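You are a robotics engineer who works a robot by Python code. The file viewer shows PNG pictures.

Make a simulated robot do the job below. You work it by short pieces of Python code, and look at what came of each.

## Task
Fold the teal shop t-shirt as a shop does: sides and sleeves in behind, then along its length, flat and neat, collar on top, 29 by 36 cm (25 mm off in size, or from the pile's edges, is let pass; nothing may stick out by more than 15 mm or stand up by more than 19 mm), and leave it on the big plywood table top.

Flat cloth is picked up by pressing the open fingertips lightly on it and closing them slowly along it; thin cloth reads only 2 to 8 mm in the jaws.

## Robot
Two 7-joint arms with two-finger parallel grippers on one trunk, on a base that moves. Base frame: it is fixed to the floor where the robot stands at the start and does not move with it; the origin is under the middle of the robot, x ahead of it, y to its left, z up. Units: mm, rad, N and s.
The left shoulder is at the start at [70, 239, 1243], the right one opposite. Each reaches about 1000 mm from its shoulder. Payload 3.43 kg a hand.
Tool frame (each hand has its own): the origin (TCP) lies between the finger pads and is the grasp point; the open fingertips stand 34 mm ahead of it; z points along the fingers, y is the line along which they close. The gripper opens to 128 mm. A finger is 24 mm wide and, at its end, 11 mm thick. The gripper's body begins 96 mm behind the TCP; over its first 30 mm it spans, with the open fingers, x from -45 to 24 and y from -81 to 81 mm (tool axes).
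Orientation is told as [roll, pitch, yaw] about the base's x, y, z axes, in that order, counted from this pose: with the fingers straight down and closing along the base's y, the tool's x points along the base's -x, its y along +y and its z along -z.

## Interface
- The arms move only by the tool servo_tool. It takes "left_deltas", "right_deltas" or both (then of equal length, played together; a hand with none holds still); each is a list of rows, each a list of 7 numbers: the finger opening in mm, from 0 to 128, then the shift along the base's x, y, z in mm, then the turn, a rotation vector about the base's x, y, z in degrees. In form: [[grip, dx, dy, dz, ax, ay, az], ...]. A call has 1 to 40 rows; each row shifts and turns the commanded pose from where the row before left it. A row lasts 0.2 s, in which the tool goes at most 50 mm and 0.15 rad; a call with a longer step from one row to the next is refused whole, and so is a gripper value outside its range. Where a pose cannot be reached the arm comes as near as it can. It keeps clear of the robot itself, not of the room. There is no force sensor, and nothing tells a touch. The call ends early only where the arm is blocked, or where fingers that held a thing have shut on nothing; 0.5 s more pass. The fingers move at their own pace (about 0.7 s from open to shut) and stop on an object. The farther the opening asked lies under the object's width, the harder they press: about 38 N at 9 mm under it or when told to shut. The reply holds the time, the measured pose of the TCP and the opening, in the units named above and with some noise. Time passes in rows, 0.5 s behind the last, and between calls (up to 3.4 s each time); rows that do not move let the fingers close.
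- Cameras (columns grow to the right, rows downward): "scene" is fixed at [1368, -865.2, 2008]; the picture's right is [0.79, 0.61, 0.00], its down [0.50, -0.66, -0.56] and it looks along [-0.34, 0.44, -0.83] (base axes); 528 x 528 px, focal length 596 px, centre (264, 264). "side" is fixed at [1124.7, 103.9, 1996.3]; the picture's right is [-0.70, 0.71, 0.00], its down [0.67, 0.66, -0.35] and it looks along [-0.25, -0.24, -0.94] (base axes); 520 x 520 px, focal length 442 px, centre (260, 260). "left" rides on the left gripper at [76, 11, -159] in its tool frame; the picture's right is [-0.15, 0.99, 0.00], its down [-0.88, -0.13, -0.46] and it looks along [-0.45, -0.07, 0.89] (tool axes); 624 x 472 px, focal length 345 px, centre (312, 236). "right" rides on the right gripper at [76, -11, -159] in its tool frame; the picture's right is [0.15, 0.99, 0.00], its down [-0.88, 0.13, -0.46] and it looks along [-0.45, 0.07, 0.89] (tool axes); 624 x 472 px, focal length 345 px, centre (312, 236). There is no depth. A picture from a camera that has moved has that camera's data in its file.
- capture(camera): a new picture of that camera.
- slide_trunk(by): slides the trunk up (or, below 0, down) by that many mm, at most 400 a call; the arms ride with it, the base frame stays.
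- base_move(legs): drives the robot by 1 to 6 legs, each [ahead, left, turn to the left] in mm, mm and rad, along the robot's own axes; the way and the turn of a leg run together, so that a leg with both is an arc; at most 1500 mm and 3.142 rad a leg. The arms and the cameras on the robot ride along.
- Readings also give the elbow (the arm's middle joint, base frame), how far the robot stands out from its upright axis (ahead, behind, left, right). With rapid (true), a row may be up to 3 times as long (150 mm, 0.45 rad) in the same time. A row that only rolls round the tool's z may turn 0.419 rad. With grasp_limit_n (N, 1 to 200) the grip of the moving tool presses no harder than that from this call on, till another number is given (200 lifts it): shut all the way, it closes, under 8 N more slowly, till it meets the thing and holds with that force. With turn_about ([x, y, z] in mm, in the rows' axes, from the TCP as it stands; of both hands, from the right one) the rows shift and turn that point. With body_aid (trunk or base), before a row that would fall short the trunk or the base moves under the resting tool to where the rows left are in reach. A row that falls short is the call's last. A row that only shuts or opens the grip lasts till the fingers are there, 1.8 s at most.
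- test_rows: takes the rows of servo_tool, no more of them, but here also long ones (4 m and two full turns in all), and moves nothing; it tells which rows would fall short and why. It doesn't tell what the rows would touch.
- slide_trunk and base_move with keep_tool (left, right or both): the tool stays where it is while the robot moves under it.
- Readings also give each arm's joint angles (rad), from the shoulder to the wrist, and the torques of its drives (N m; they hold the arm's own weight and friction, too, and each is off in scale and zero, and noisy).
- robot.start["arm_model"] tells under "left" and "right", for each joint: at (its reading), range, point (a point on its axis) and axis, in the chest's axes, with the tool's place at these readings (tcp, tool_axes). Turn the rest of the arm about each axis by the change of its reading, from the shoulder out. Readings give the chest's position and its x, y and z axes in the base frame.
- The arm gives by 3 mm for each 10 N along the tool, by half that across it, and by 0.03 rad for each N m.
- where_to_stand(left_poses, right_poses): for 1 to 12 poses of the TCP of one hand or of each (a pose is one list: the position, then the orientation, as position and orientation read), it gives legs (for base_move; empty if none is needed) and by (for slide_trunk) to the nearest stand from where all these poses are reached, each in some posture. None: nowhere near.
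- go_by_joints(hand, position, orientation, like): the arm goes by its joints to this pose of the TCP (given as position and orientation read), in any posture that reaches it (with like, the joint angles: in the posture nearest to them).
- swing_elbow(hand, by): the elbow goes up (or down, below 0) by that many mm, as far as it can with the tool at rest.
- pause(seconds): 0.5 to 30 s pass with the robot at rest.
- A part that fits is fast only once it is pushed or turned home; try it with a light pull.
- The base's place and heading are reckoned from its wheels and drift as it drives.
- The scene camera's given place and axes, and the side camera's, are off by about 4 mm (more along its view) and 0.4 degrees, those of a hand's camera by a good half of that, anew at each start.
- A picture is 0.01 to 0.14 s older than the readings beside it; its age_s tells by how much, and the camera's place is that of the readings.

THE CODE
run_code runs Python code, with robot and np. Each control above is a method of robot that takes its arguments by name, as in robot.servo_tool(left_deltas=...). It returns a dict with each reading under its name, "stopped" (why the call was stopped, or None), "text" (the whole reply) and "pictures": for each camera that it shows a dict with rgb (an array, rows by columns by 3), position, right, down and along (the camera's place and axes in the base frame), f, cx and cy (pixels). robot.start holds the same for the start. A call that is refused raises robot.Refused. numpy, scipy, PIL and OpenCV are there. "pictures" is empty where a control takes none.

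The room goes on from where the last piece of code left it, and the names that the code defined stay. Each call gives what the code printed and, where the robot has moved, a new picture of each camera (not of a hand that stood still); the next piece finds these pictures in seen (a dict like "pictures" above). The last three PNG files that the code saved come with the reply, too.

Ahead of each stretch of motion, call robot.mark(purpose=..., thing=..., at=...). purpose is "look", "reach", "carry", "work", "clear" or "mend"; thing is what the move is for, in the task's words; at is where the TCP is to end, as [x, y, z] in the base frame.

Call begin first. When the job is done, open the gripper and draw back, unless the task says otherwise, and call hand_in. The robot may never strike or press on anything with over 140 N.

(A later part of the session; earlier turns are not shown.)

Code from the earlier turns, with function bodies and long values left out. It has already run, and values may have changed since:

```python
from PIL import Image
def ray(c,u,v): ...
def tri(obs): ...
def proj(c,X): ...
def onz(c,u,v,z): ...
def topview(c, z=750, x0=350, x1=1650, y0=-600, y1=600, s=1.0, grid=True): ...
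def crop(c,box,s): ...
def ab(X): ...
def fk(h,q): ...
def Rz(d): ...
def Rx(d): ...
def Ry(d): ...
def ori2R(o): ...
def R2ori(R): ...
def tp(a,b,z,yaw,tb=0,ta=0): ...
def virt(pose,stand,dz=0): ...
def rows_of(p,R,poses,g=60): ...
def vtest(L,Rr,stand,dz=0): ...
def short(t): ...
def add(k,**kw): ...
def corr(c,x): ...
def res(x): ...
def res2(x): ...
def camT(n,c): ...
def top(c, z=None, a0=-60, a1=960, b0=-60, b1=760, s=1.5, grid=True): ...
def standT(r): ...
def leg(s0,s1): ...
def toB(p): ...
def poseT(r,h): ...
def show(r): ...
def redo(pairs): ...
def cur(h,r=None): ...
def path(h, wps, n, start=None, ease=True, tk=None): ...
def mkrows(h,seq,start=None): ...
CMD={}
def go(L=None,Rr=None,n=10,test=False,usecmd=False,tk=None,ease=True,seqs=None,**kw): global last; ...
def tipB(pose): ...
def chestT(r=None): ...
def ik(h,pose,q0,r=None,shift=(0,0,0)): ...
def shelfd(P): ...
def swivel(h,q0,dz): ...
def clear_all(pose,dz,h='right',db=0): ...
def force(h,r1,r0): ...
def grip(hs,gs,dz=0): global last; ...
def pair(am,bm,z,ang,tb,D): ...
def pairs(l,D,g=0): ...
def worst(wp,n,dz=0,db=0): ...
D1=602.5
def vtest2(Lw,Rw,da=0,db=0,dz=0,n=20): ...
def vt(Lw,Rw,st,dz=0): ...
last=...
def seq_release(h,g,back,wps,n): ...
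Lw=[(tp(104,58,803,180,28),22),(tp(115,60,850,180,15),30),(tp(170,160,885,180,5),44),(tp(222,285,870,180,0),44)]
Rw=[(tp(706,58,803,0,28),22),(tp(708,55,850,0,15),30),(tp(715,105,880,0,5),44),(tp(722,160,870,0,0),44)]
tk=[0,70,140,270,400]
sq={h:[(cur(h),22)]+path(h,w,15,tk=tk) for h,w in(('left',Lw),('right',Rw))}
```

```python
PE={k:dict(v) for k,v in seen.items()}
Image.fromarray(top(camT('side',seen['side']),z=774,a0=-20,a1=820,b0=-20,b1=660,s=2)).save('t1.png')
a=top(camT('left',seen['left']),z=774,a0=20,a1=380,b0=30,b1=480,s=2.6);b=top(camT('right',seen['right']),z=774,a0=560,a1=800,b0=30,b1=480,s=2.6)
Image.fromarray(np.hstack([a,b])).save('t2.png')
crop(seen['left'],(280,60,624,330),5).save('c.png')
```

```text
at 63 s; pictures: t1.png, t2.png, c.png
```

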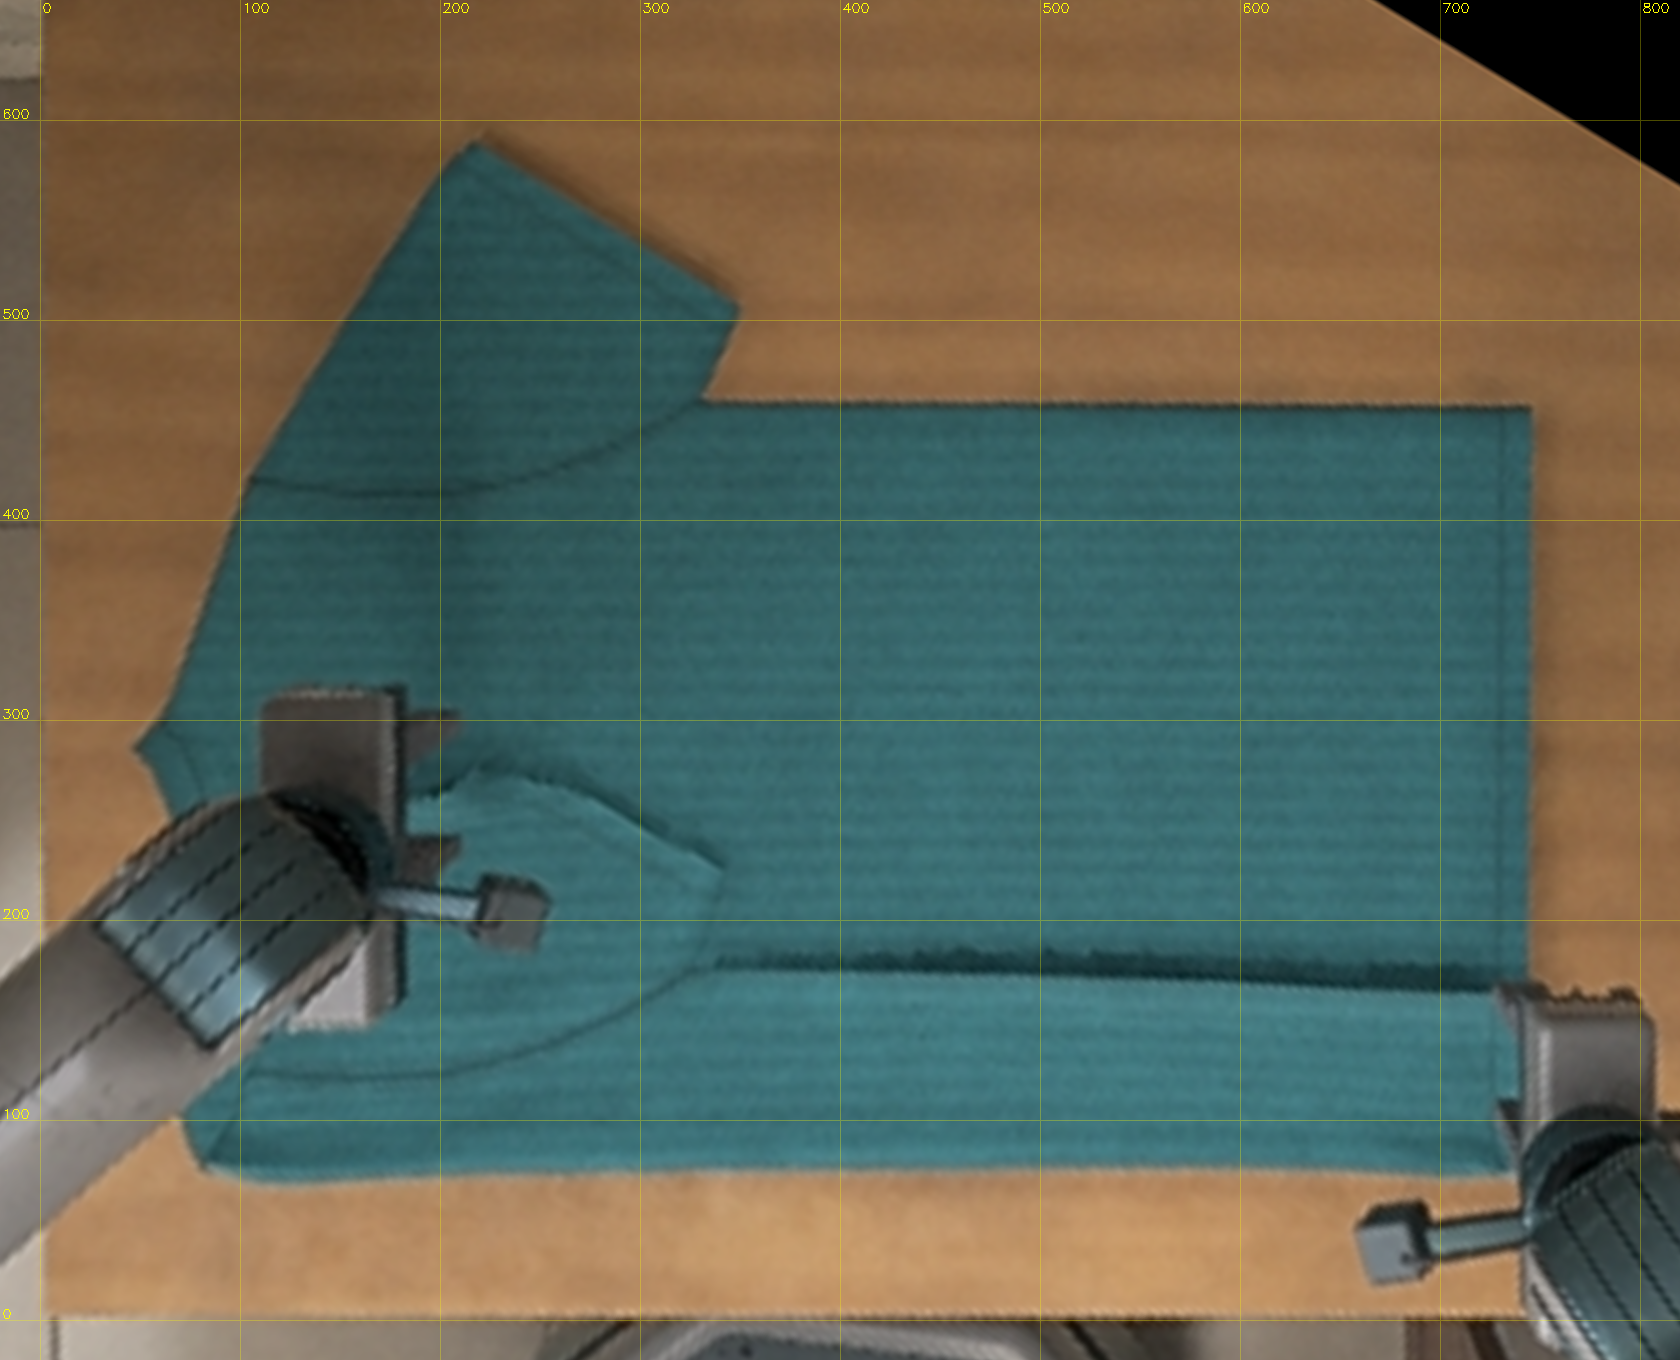

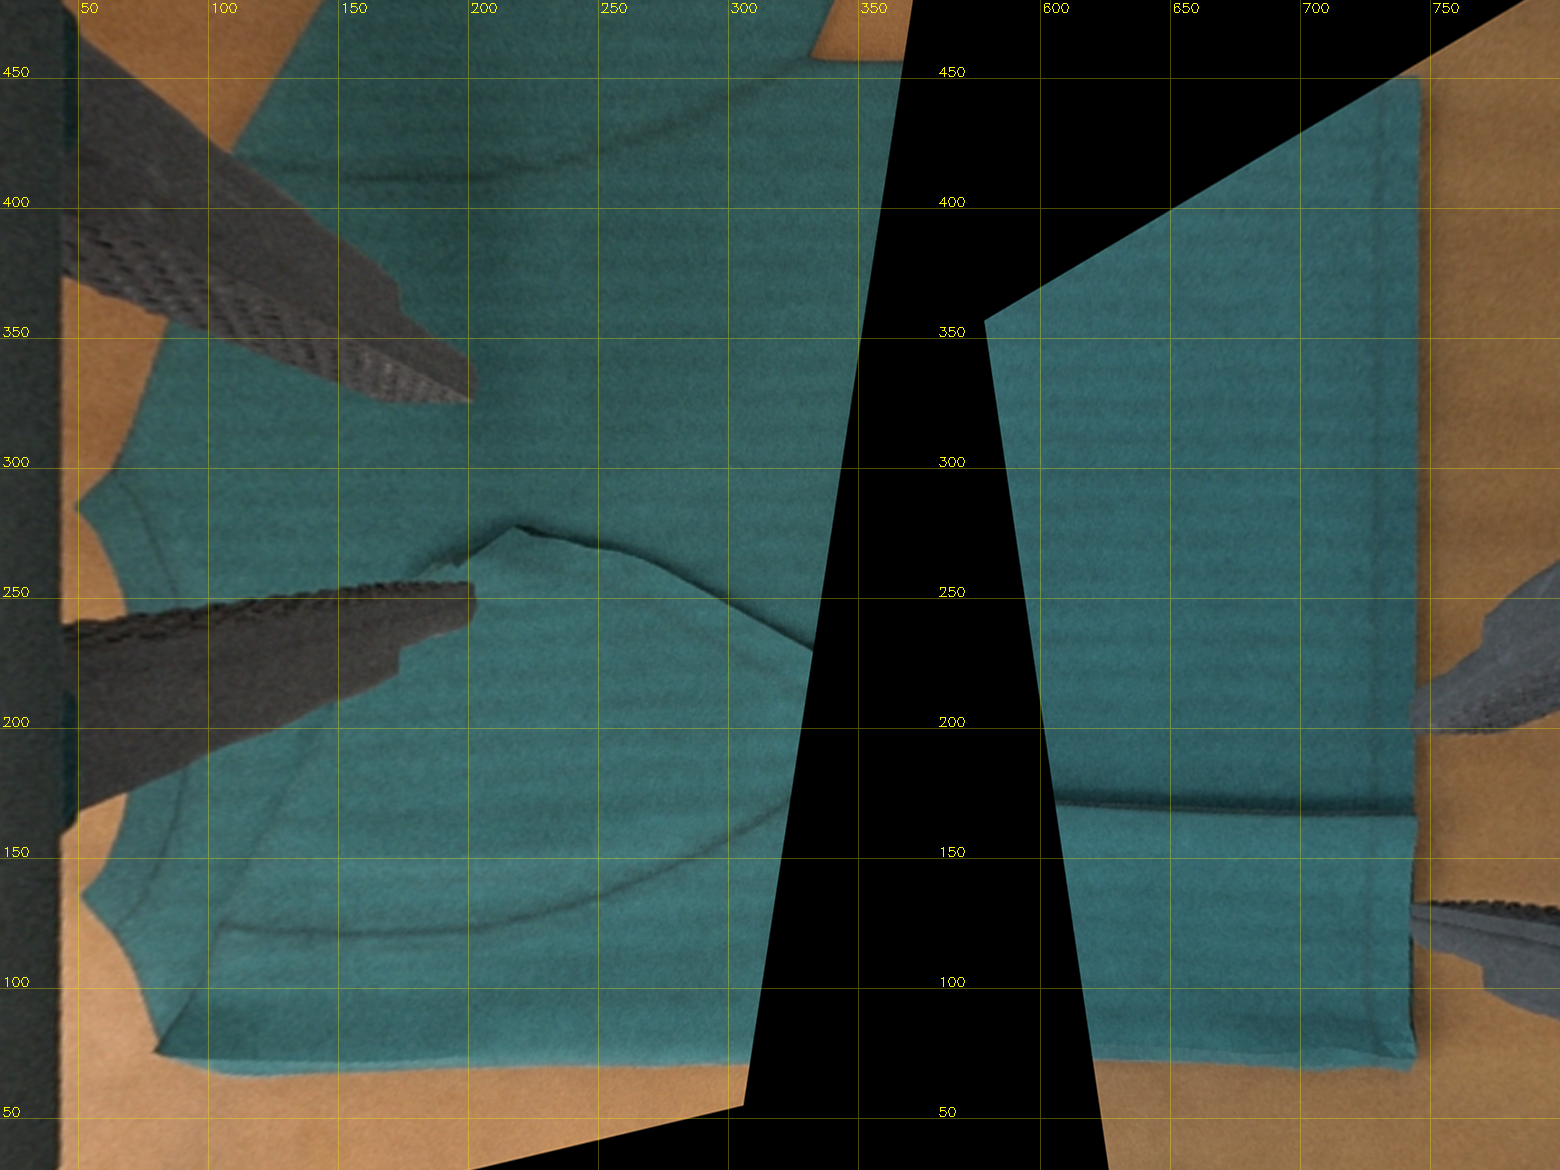

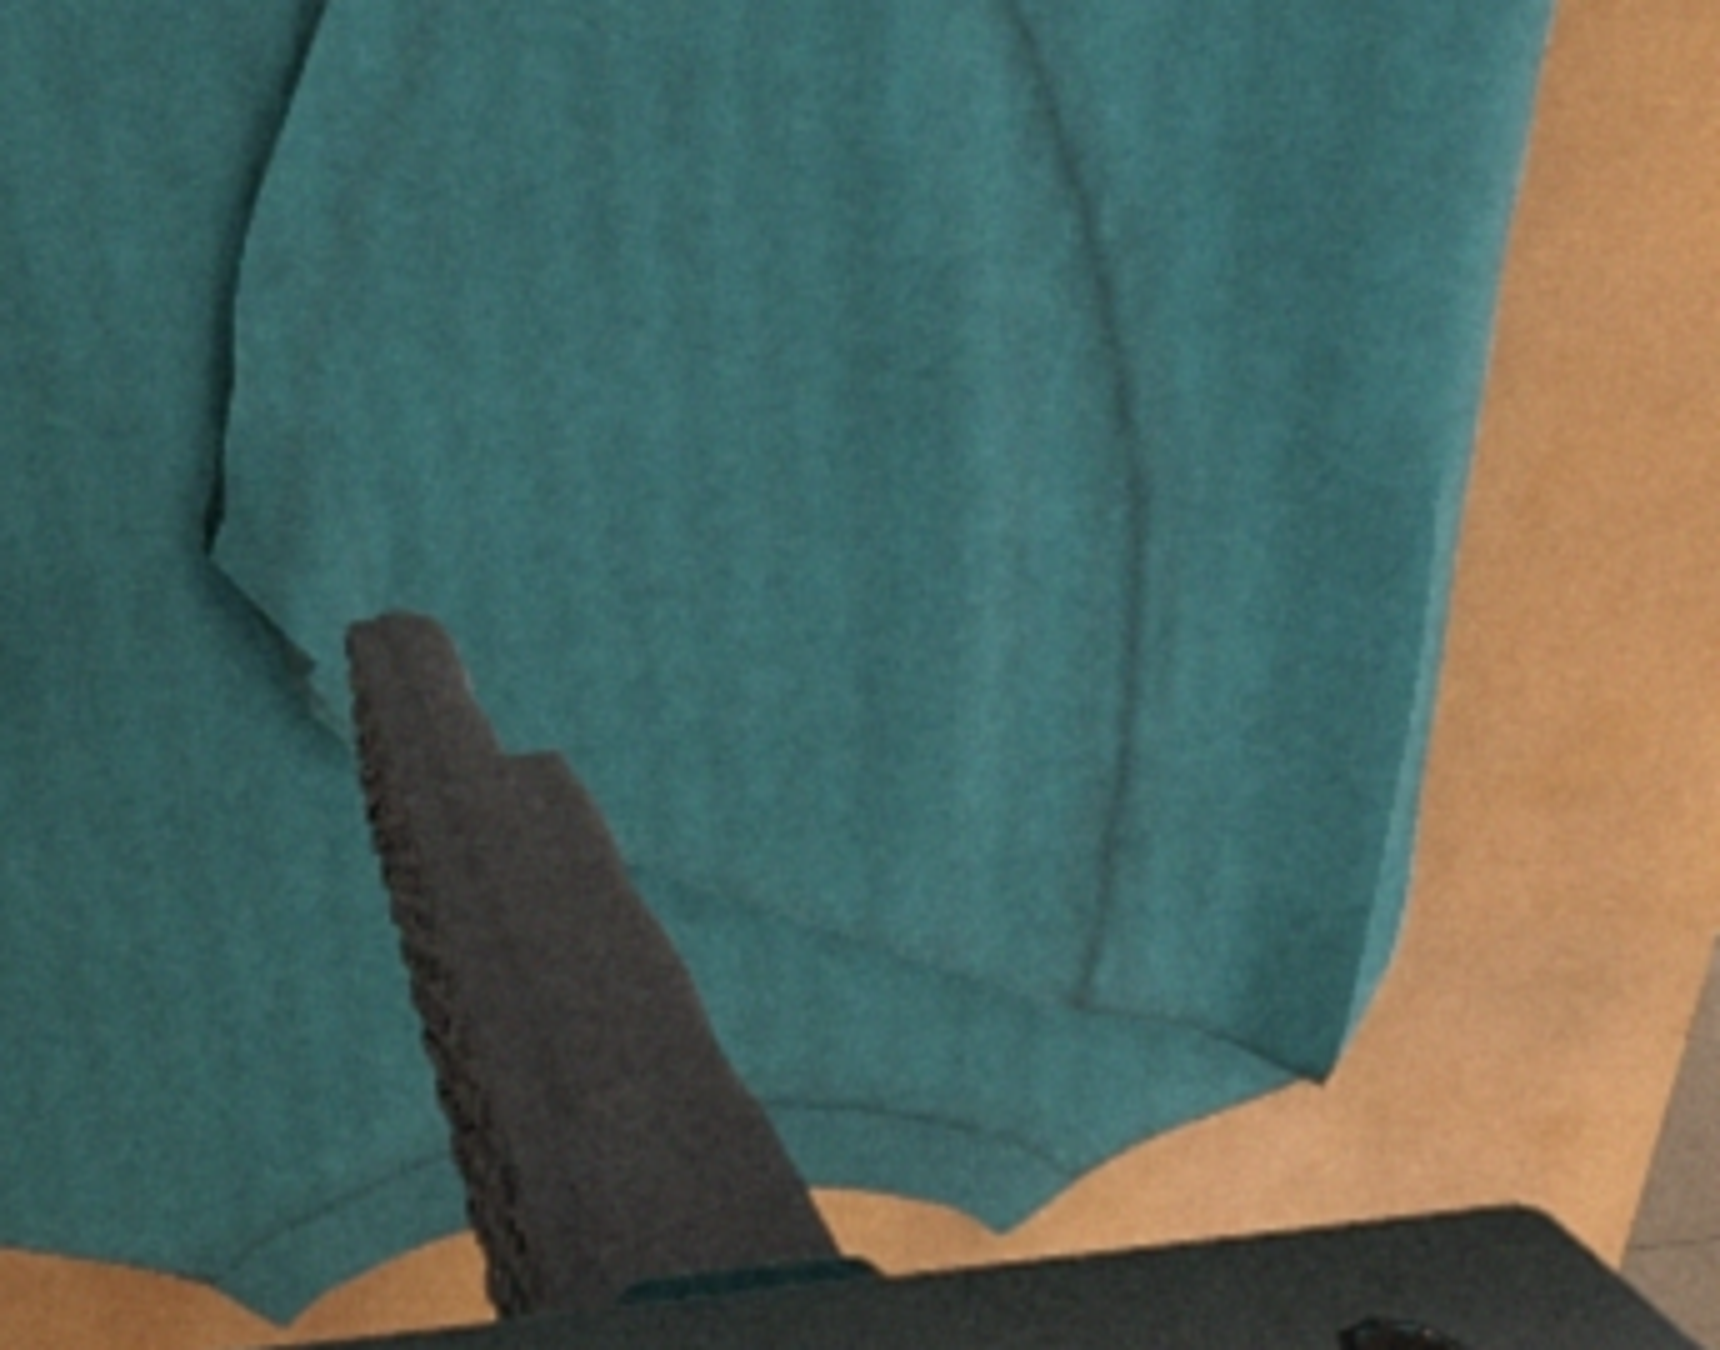

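```python
C={k:camT(k,v) for k,v in PE.items()}
def tz(*o):
    # o: (cam, a, b) as read in top views at z=774
    X,e=tri([(C[n],*proj(C[n],[a,b,774.])) for n,a,b in o]);return X.round(1),np.round(e,1)
a=top(C['scene'],z=774,a0=20,a1=380,b0=30,b1=330,s=3);b=top(C['side'],z=774,a0=20,a1=380,b0=30,b1=330,s=3)
Image.fromarray(np.vstack([a,b])).save('t1.png')
Image.fromarray(top(C['scene'],z=774,a0=-20,a1=820,b0=-20,b1=360,s=2)).save('t2.png')
```

```text
at 63 s; pictures: t1.png, t2.png
```

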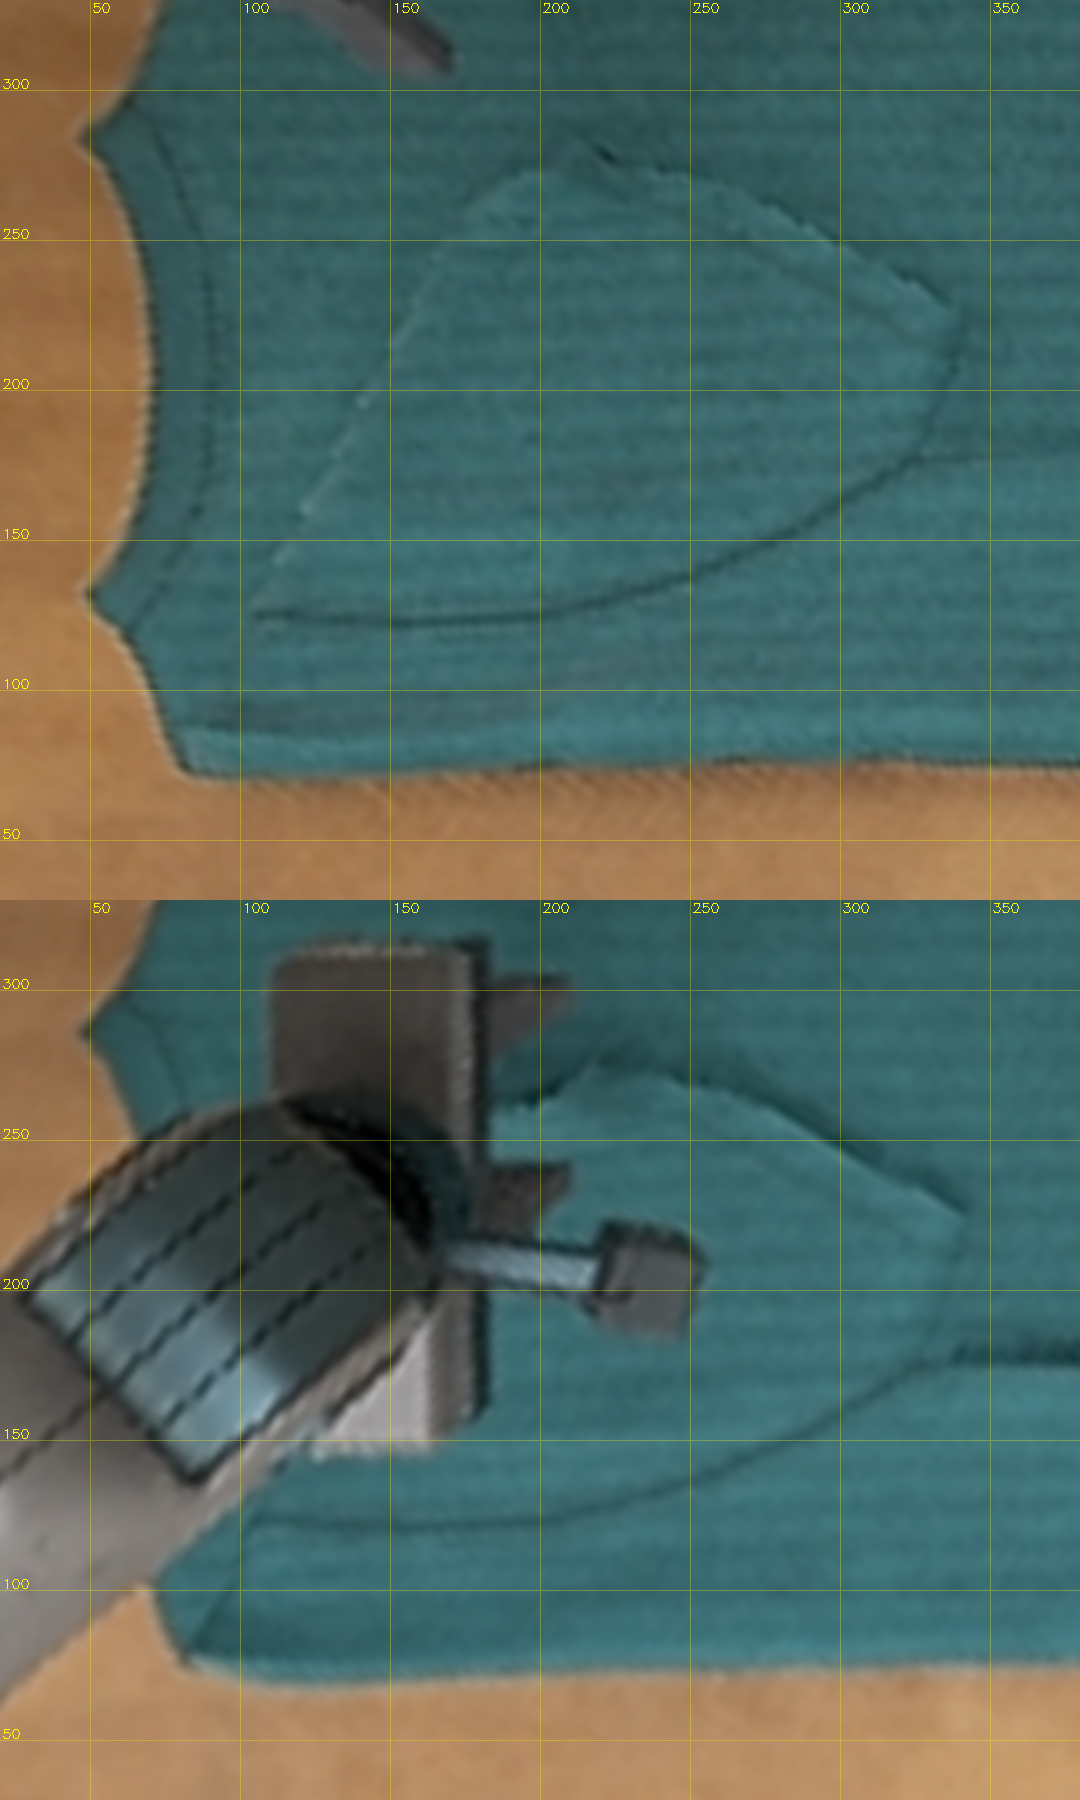

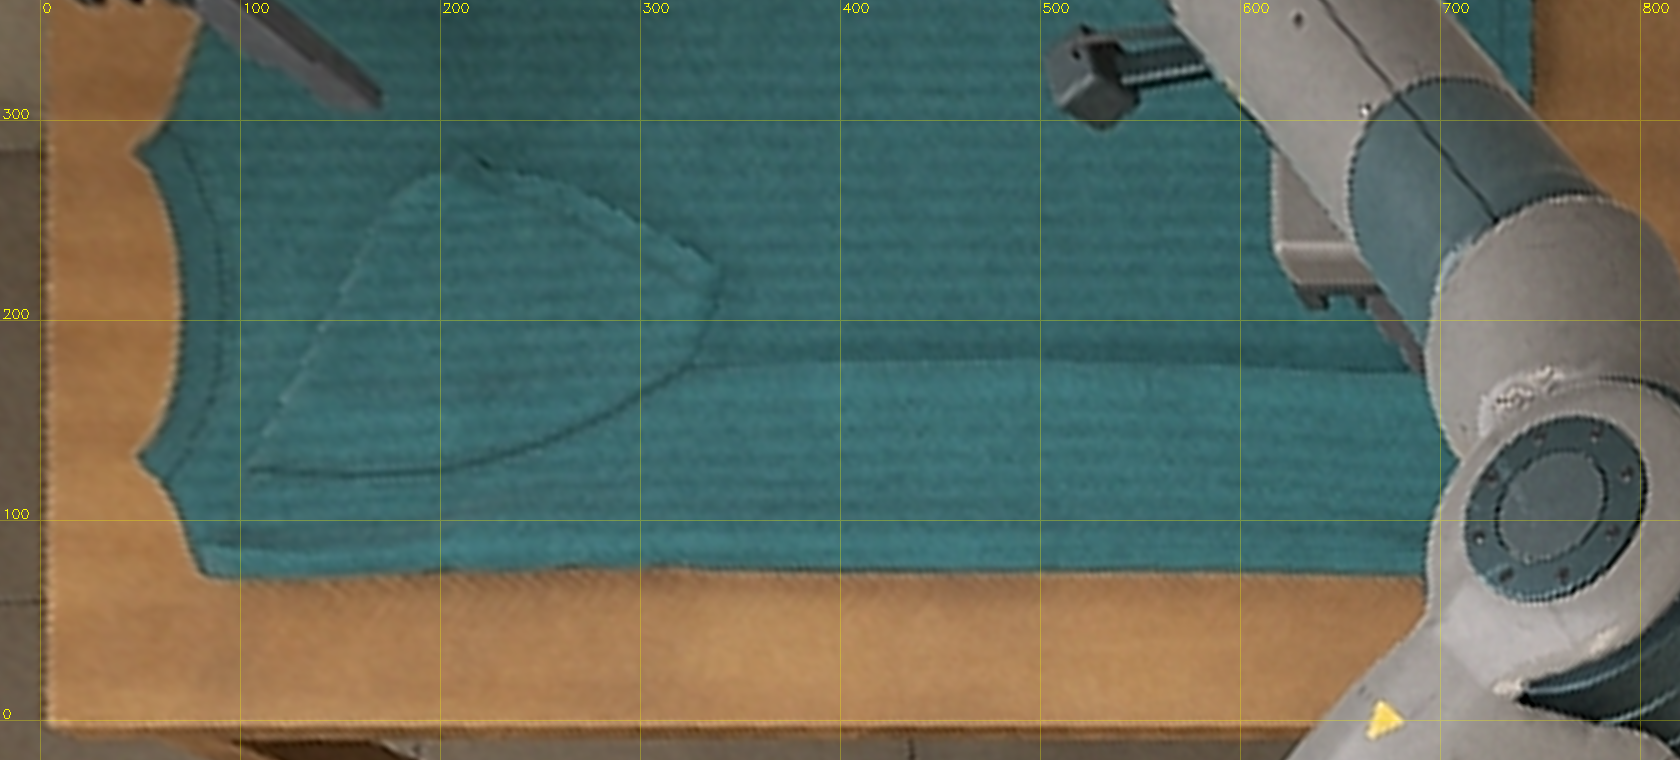

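```python
BF=358.
def fold2(phi,tilt,dL=165.,dR=41.):
    c,s=np.cos(np.radians(phi)),np.sin(np.radians(phi));f=phi/180
    zL=772+.88*dL*s+f*20;zR=772+1.0*dR*s+f*18
    return tp(222,BF+dL*c+6*f,zL,180,tilt),tp(724,BF+dR*c+2*f,zR,0,tilt)
for tilt in(15,25):
  Pp=[(tp(222,545,772,180),tp(724,419,772,0))]+[fold2(p,tilt*p/180) for p in(30,60,90,120,150,180)]+[(tp(222,140,800,180,tilt),tp(724,260,800,0,tilt))]
  for st in((333,-250,83.4),(333,-275,83.4),(333,-290,78)):
    vt([(p[0],0) for p in Pp],[(p[1],0) for p in Pp],st,0)
s=standT(last)
for bb in(-250,-275):
    print([clear_all(tp(724,b_,z_,0),0,db=bb-s[1]) for b_,z_ in((419,860),(419,772),(397,772))])
```

```text
(333, -250, 83.4) 0 left hand would fall short: row 8 (row 8: joint 4 at its end ; short by 7.0 mm and 0.0 rad; the last pose is in reach with the trunk moved by 50.0 mm)
(333, -275, 83.4) 0 every row is in reach
(333, -290, 78) 0 every row is in reach
(333, -250, 83.4) 0 left hand would fall short: row 8 (row 8: joint 4 at its end ; short by 37.0 mm and 0.0 rad; the last pose is in reach with the trunk moved by 50.0 mm)
(333, -275, 83.4) 0 left hand would fall short: row 8 (row 8: joint 4 at its end ; short by 14.0 mm and 0.0 rad; the last pose is in reach with the trunk moved by 50.0 mm)
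(333, -290, 78) 0 left hand would fall short: row 8 (row 8: joint 4 at its end ; short by 23.0 mm and 0.0 rad; the last pose is in reach with the trunk moved by 50.0 mm)
[(655, [(73, 857, 1173), (88, 853, 1224), (114, 835, 1271), (134, 806, 1312), (146, 767, 1343)]), (674, [(82, 841, 1123), (78, 838, 1168), (87, 823, 1210), (109, 797, 1246), (133, 762, 1274)]), (653, [(81, 858, 1122), (74, 855, 1171), (82, 839, 1217), (104, 811, 1257), (129, 773, 1287)])]
[(679, [(87, 837, 1174), (98, 832, 1219), (119, 816, 1261), (137, 790, 1298), (147, 755, 1326)]), (697, [(98, 818, 1124), (95, 815, 1163), (101, 802, 1200), (118, 779, 1232), (138, 748, 1256)]), (677, [(93, 838, 1123), (88, 835, 1167), (94, 820, 1209), (111, 795, 1245), (133, 760, 1272)])]
at 63 s; pictures: scene, side
```

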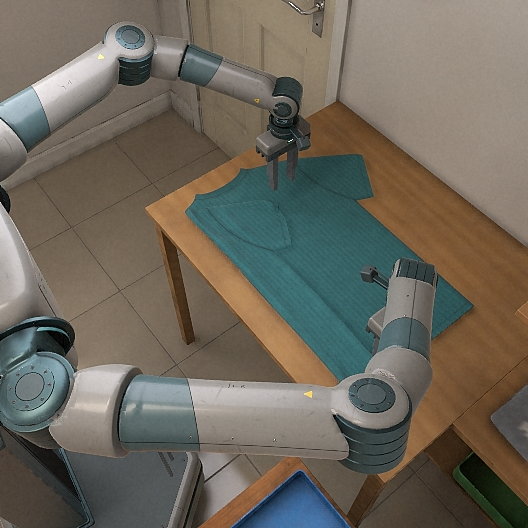

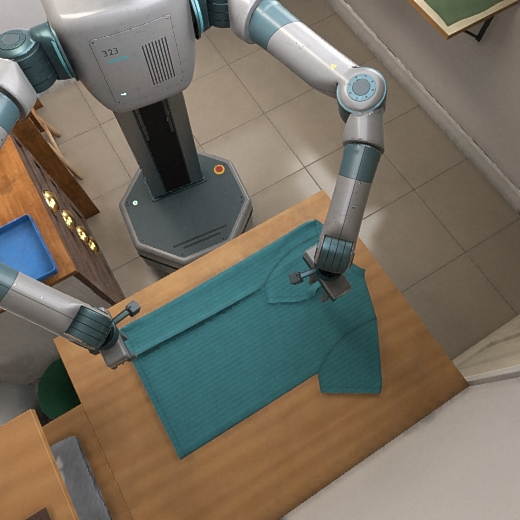

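```python
s=standT(last)
robot.mark(purpose='reach',thing='sleeve and side of the teal t-shirt',at=toB([222,545,806]))
last=robot.base_move(legs=[leg(s,(333,-266,s[2]))]);show(last)
go([(tp(222,530,825,180),44),(tp(222,543,788,180),44)],[(tp(724,406,825,0),44),(tp(724,419,788,0),44)],n=7)
q,P=ik('right',cur('right'),last['right_joint angles']);print(shelfd(P))
```

```text
t 65.4 stopped None stand [ 329.2 -272.1   82.5] chest z 1232.4
left tip [227.2 486.8 870. ] z [-0.002  0.002 -1.   ] gap 45.2 elbow [   5.  242. 1236.] q [1.607, 0.431, -1.92, 1.183, -1.414, 1.272, -0.731] tau [29.7, -1.85, 7.13, -4.62, -0.08, -0.1, -0.32]
right tip [726.6 359.7 870. ] z [-0.002  0.004 -1.   ] gap 42.3 elbow [ 878.   75. 1261.] q [1.693, 0.709, -2.032, 1.48, -1.44, 1.197, -0.962] tau [26.16, -1.12, 9.6, -0.98, -0.31, 0.12, 0.07]
[(np.float64(18.4), np.float64(0.1)), (np.float64(18.8), np.float64(0.1))]
t 67.9 stopped None stand [ 329.1 -272.2   82.5] chest z 1232.4
left tip [221.5 543.5 787.6] z [-0.002  0.    -1.   ] gap 45.2 elbow [  80.  248. 1164.] q [1.431, 0.255, -1.885, 0.693, -1.388, 1.241, -1.018] tau [32.74, -0.37, 4.74, -4.06, -0.18, -0.02, -0.26]
right tip [723.5 419.7 787.8] z [-0.002  0.002 -1.   ] gap 42.3 elbow [ 822.  120. 1197.] q [1.513, 0.541, -1.993, 1.119, -1.414, 1.136, -1.134] tau [28.67, 0.88, 8.23, -1.05, -0.35, 0.14, 0.05]
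92.37039812034887
at 68 s; pictures: scene, right, left, side
```

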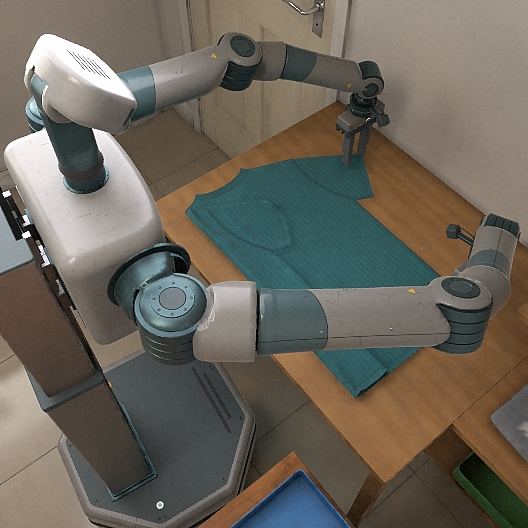

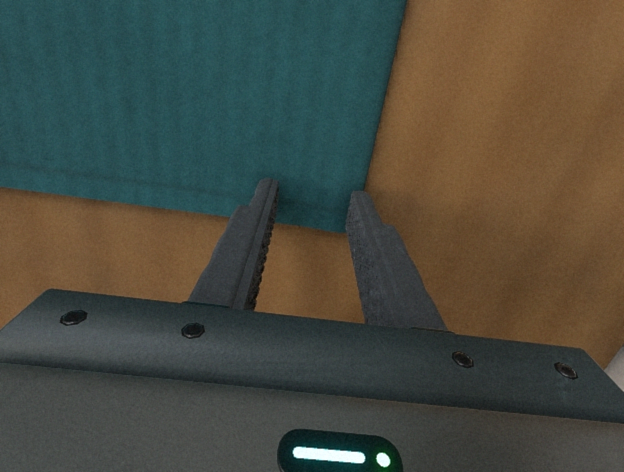

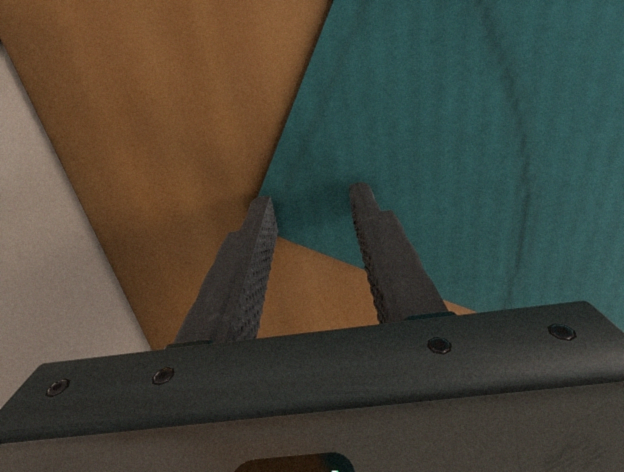

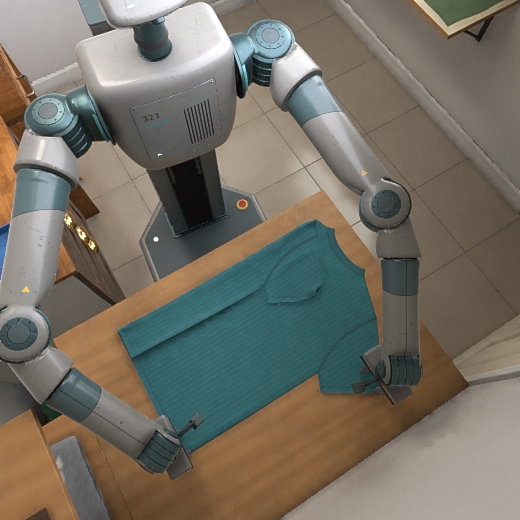

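```python
a=top(camT('left',seen['left']),z=772,a0=140,a1=340,b0=400,b1=620,s=4);b=top(camT('right',seen['right']),z=772,a0=620,a1=800,b0=280,b1=500,s=4)
Image.fromarray(np.hstack([a,b])).save('t2.png')
Image.fromarray(top(camT('side',seen['side']),z=772,a0=-20,a1=820,b0=-20,b1=660,s=2)).save('t1.png')
```

```text
at 68 s; pictures: t2.png, t1.png
```

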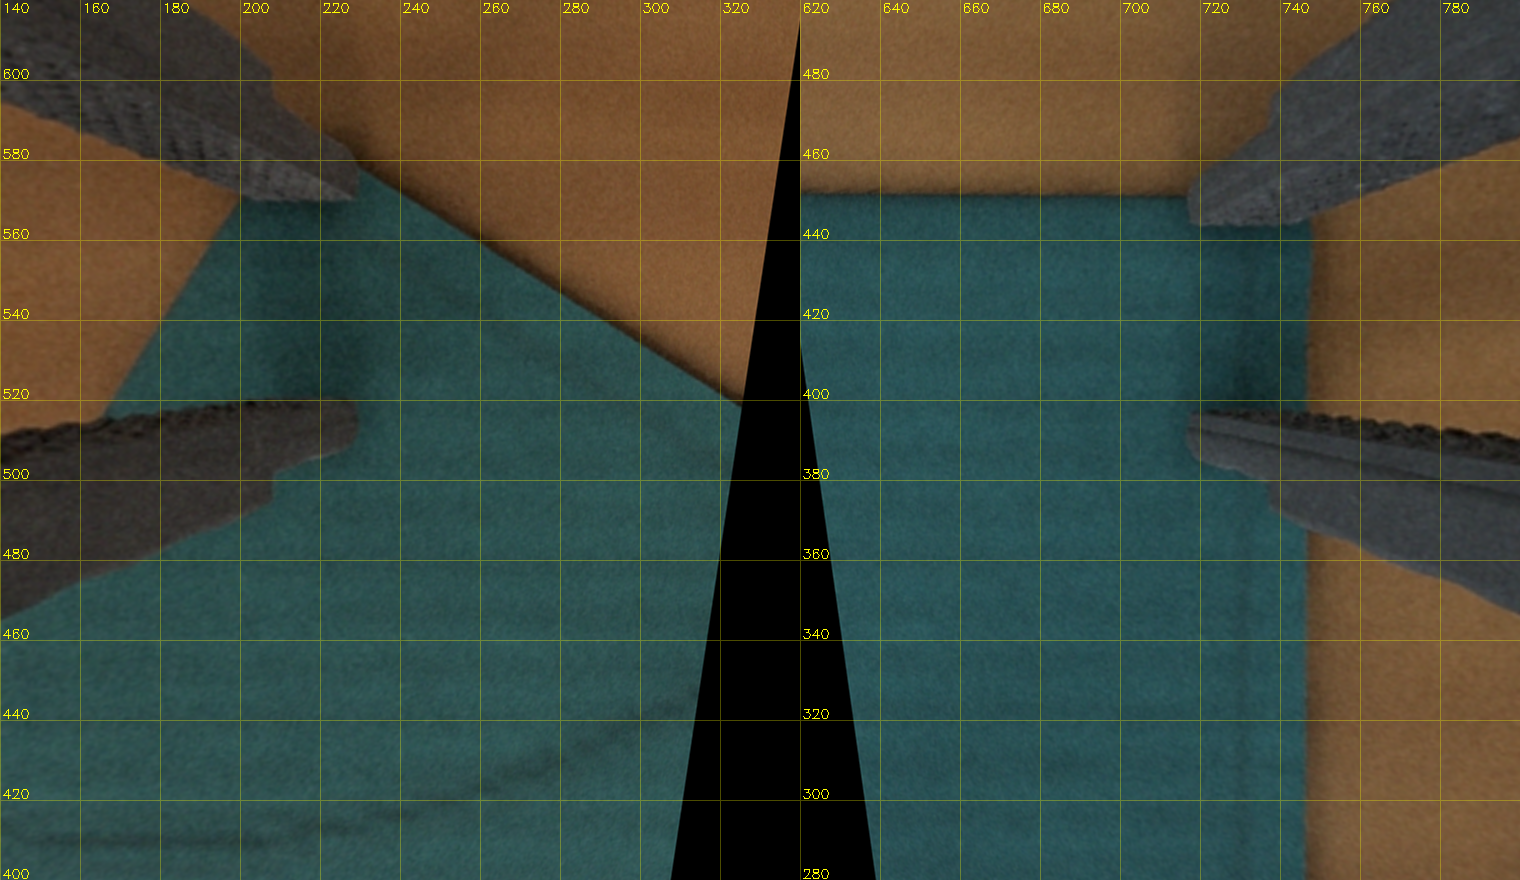

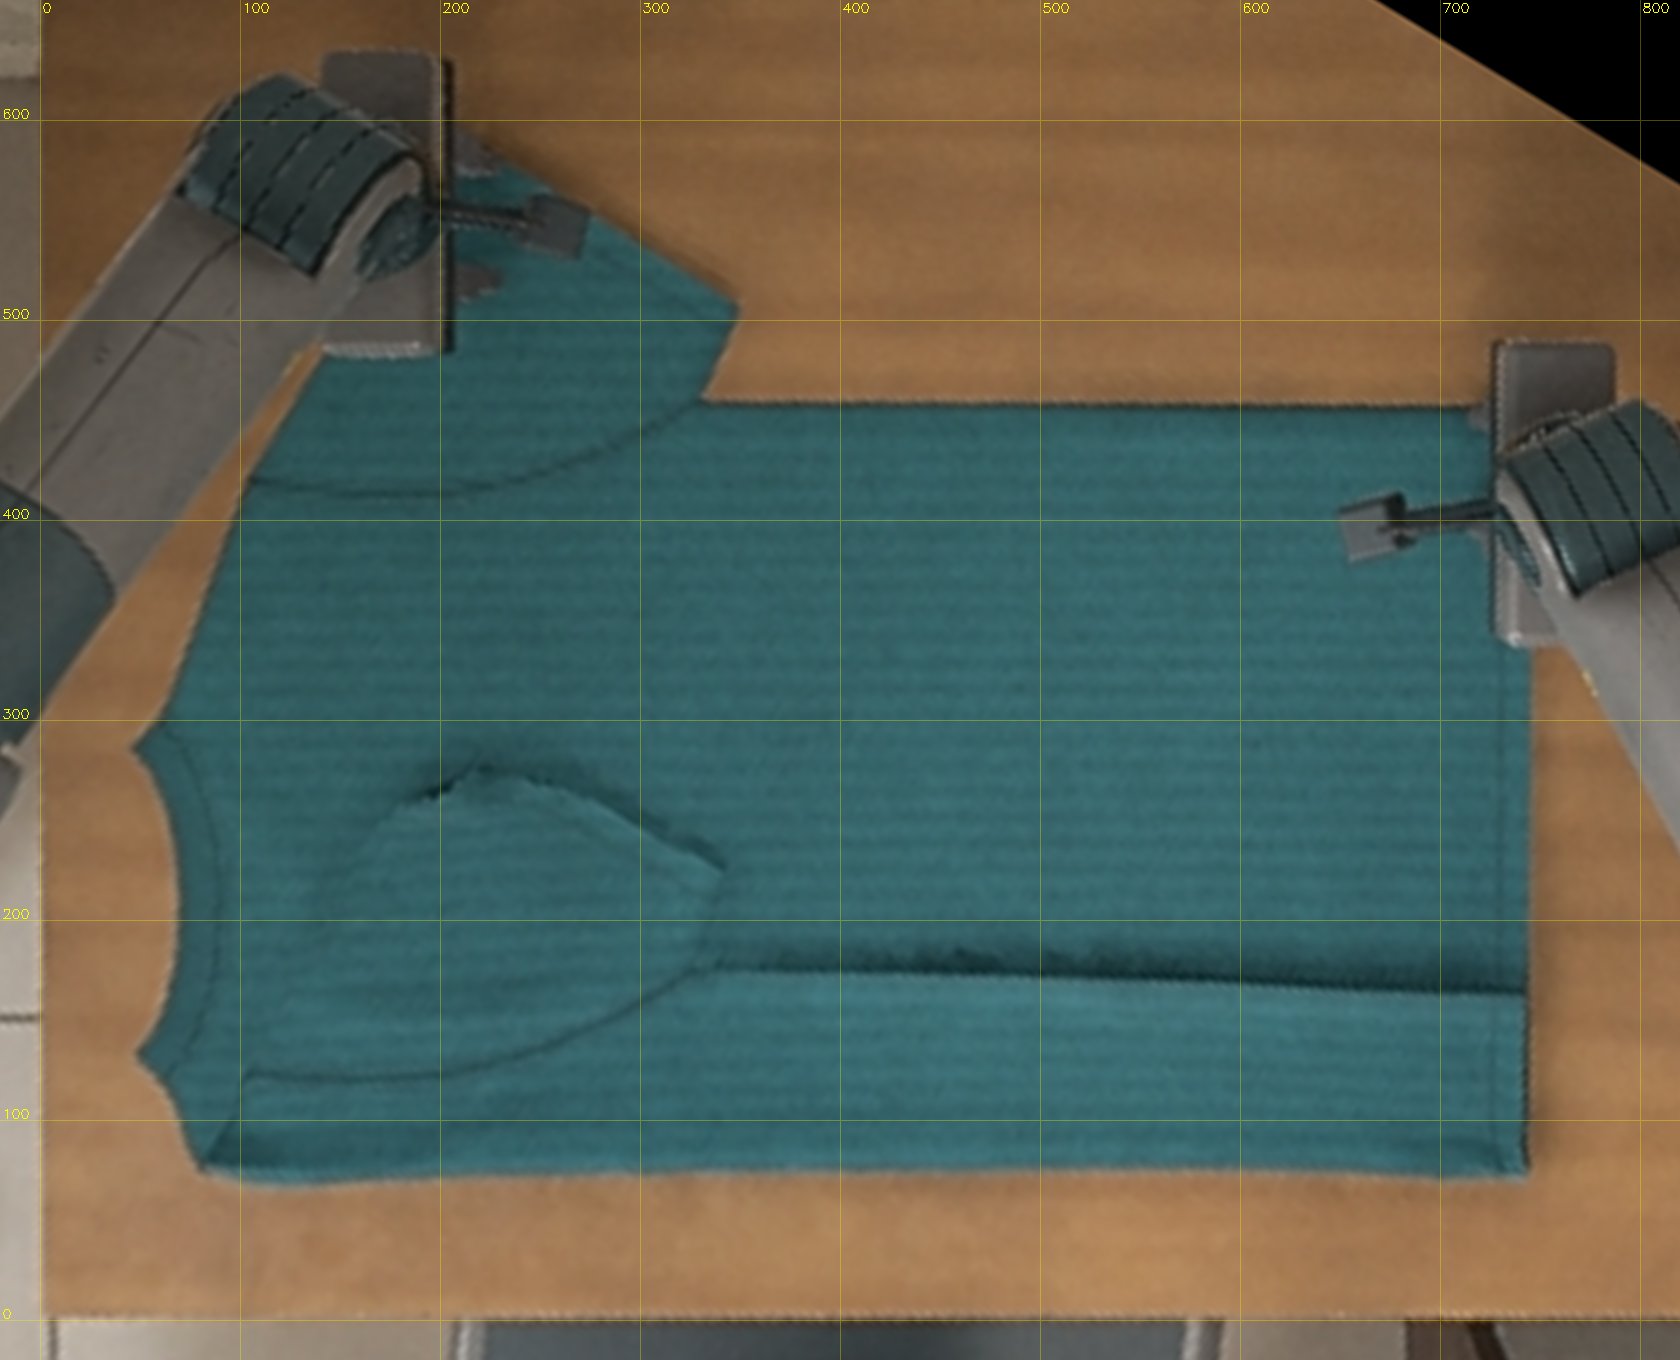

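```python
redo([((200,413),(201,409)),((745.5,456),(746.5,451))])
prev=last
robot.mark(purpose='reach',thing='sleeve and side of the teal t-shirt',at=toB([221,546,806]))
go([(tp(221,546,766.5,180),44)],[(tp(724,420,766.5,0),44)],n=5)
for h in('left','right'): print(h,force(h,last,prev).round(1))
ok=all(4<-force(h,last,prev)[2]<22 for h in('left','right'))
if ok:
    robot.mark(purpose='work',thing='sleeve and side of the teal t-shirt',at=toB([221,526,806]))
    gs=[39,34,29,24,19,13,0,0];sq={}
    for h in('left','right'):
        p,R=CMD[h];sq[h]=[((p+np.array([0,-(44-max(g,5))/2,0]),R),g) for g in gs]
    go(seqs=sq,usecmd=True)
```

```text
shift [ 0.2 -3.6  0. ] turn -0.1 res 0.0
[(np.float64(5.0), np.float64(0.0)), (np.float64(5.2), np.float64(0.1))]
t 69.9 stopped None stand [ 329.4 -268.    82.6] chest z 1232.5
left tip [221.5 546.4 772.2] z [ 0.007  0.002 -1.   ] gap 44.5 elbow [  88.  250. 1151.] q [1.4, 0.234, -1.878, 0.639, -1.384, 1.225, -1.051] tau [24.84, 0.0, 2.88, -4.08, -0.18, -0.37, -0.32]
right tip [723.4 421.4 772.2] z [ 0.003  0.    -1.   ] gap 41.8 elbow [ 817.  126. 1186.] q [1.484, 0.531, -1.993, 1.093, -1.421, 1.122, -1.15] tau [21.29, 1.19, 5.7, -0.66, -0.27, 0.11, 0.03]
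left [ -0.    2.3 -12.1]
right [  0.3   0.4 -11.1]
[(np.float64(4.0), np.float64(0.0)), (np.float64(4.0), np.float64(0.0))]
t 71.7 stopped None stand [ 329.4 -267.9   82.6] chest z 1232.4
left tip [221.2 527.6 772.3] z [ 0.005  0.009 -1.   ] gap 3.8 elbow [  55.  250. 1162.] q [1.426, 0.309, -1.901, 0.836, -1.421, 1.189, -0.925] tau [24.27, -0.78, 2.78, -3.17, 0.11, 0.72, -0.2]
right tip [723.2 403.9 772.2] z [ 0.005  0.002 -1.   ] gap 4.7 elbow [ 833.  116. 1192.] q [1.499, 0.574, -2.007, 1.194, -1.454, 1.105, -1.089] tau [20.06, 2.93, 4.16, 0.47, -0.25, 0.79, 0.06]
at 72 s; pictures: scene, right, left, side
```

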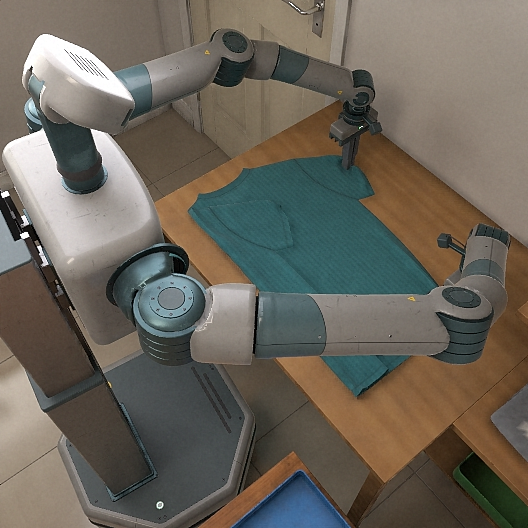

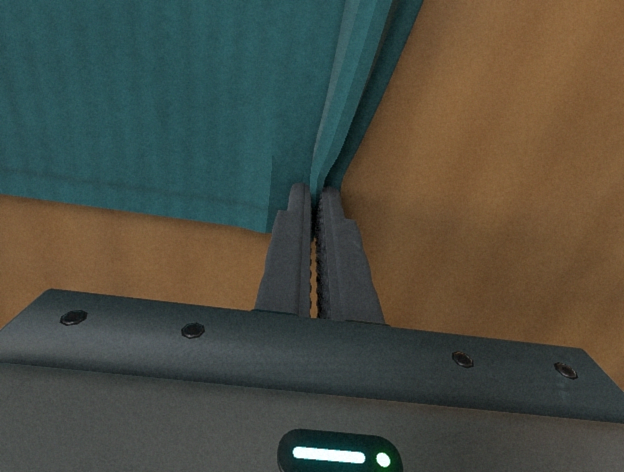

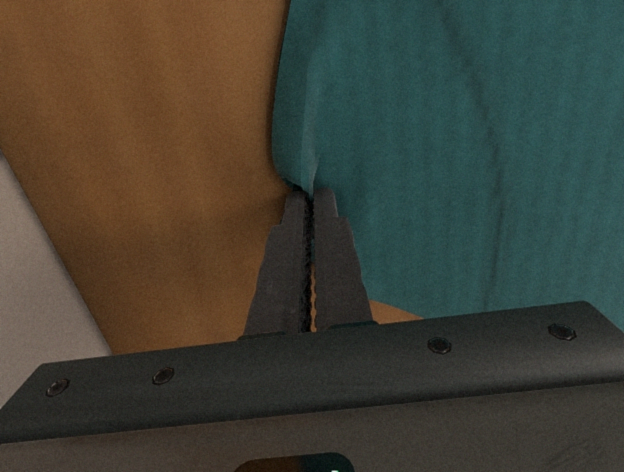

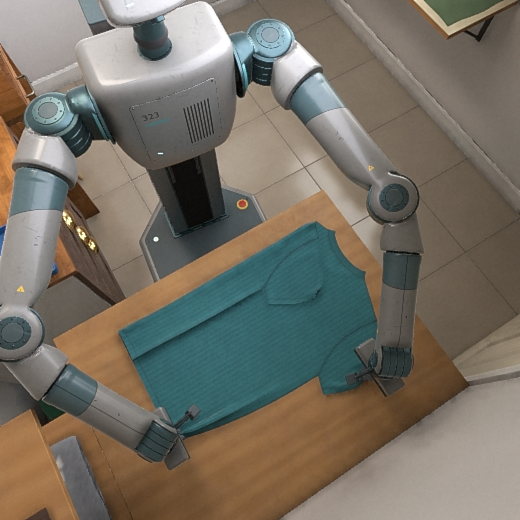

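```python
a=top(camT('left',seen['left']),z=772,a0=140,a1=340,b0=400,b1=620,s=4);b=top(camT('right',seen['right']),z=772,a0=620,a1=800,b0=280,b1=500,s=4)
Image.fromarray(np.hstack([a,b])).save('t2.png')
Image.fromarray(top(camT('side',seen['side']),z=772,a0=-20,a1=820,b0=-20,b1=660,s=2)).save('t1.png')
```

```text
at 72 s; pictures: t2.png, t1.png
```

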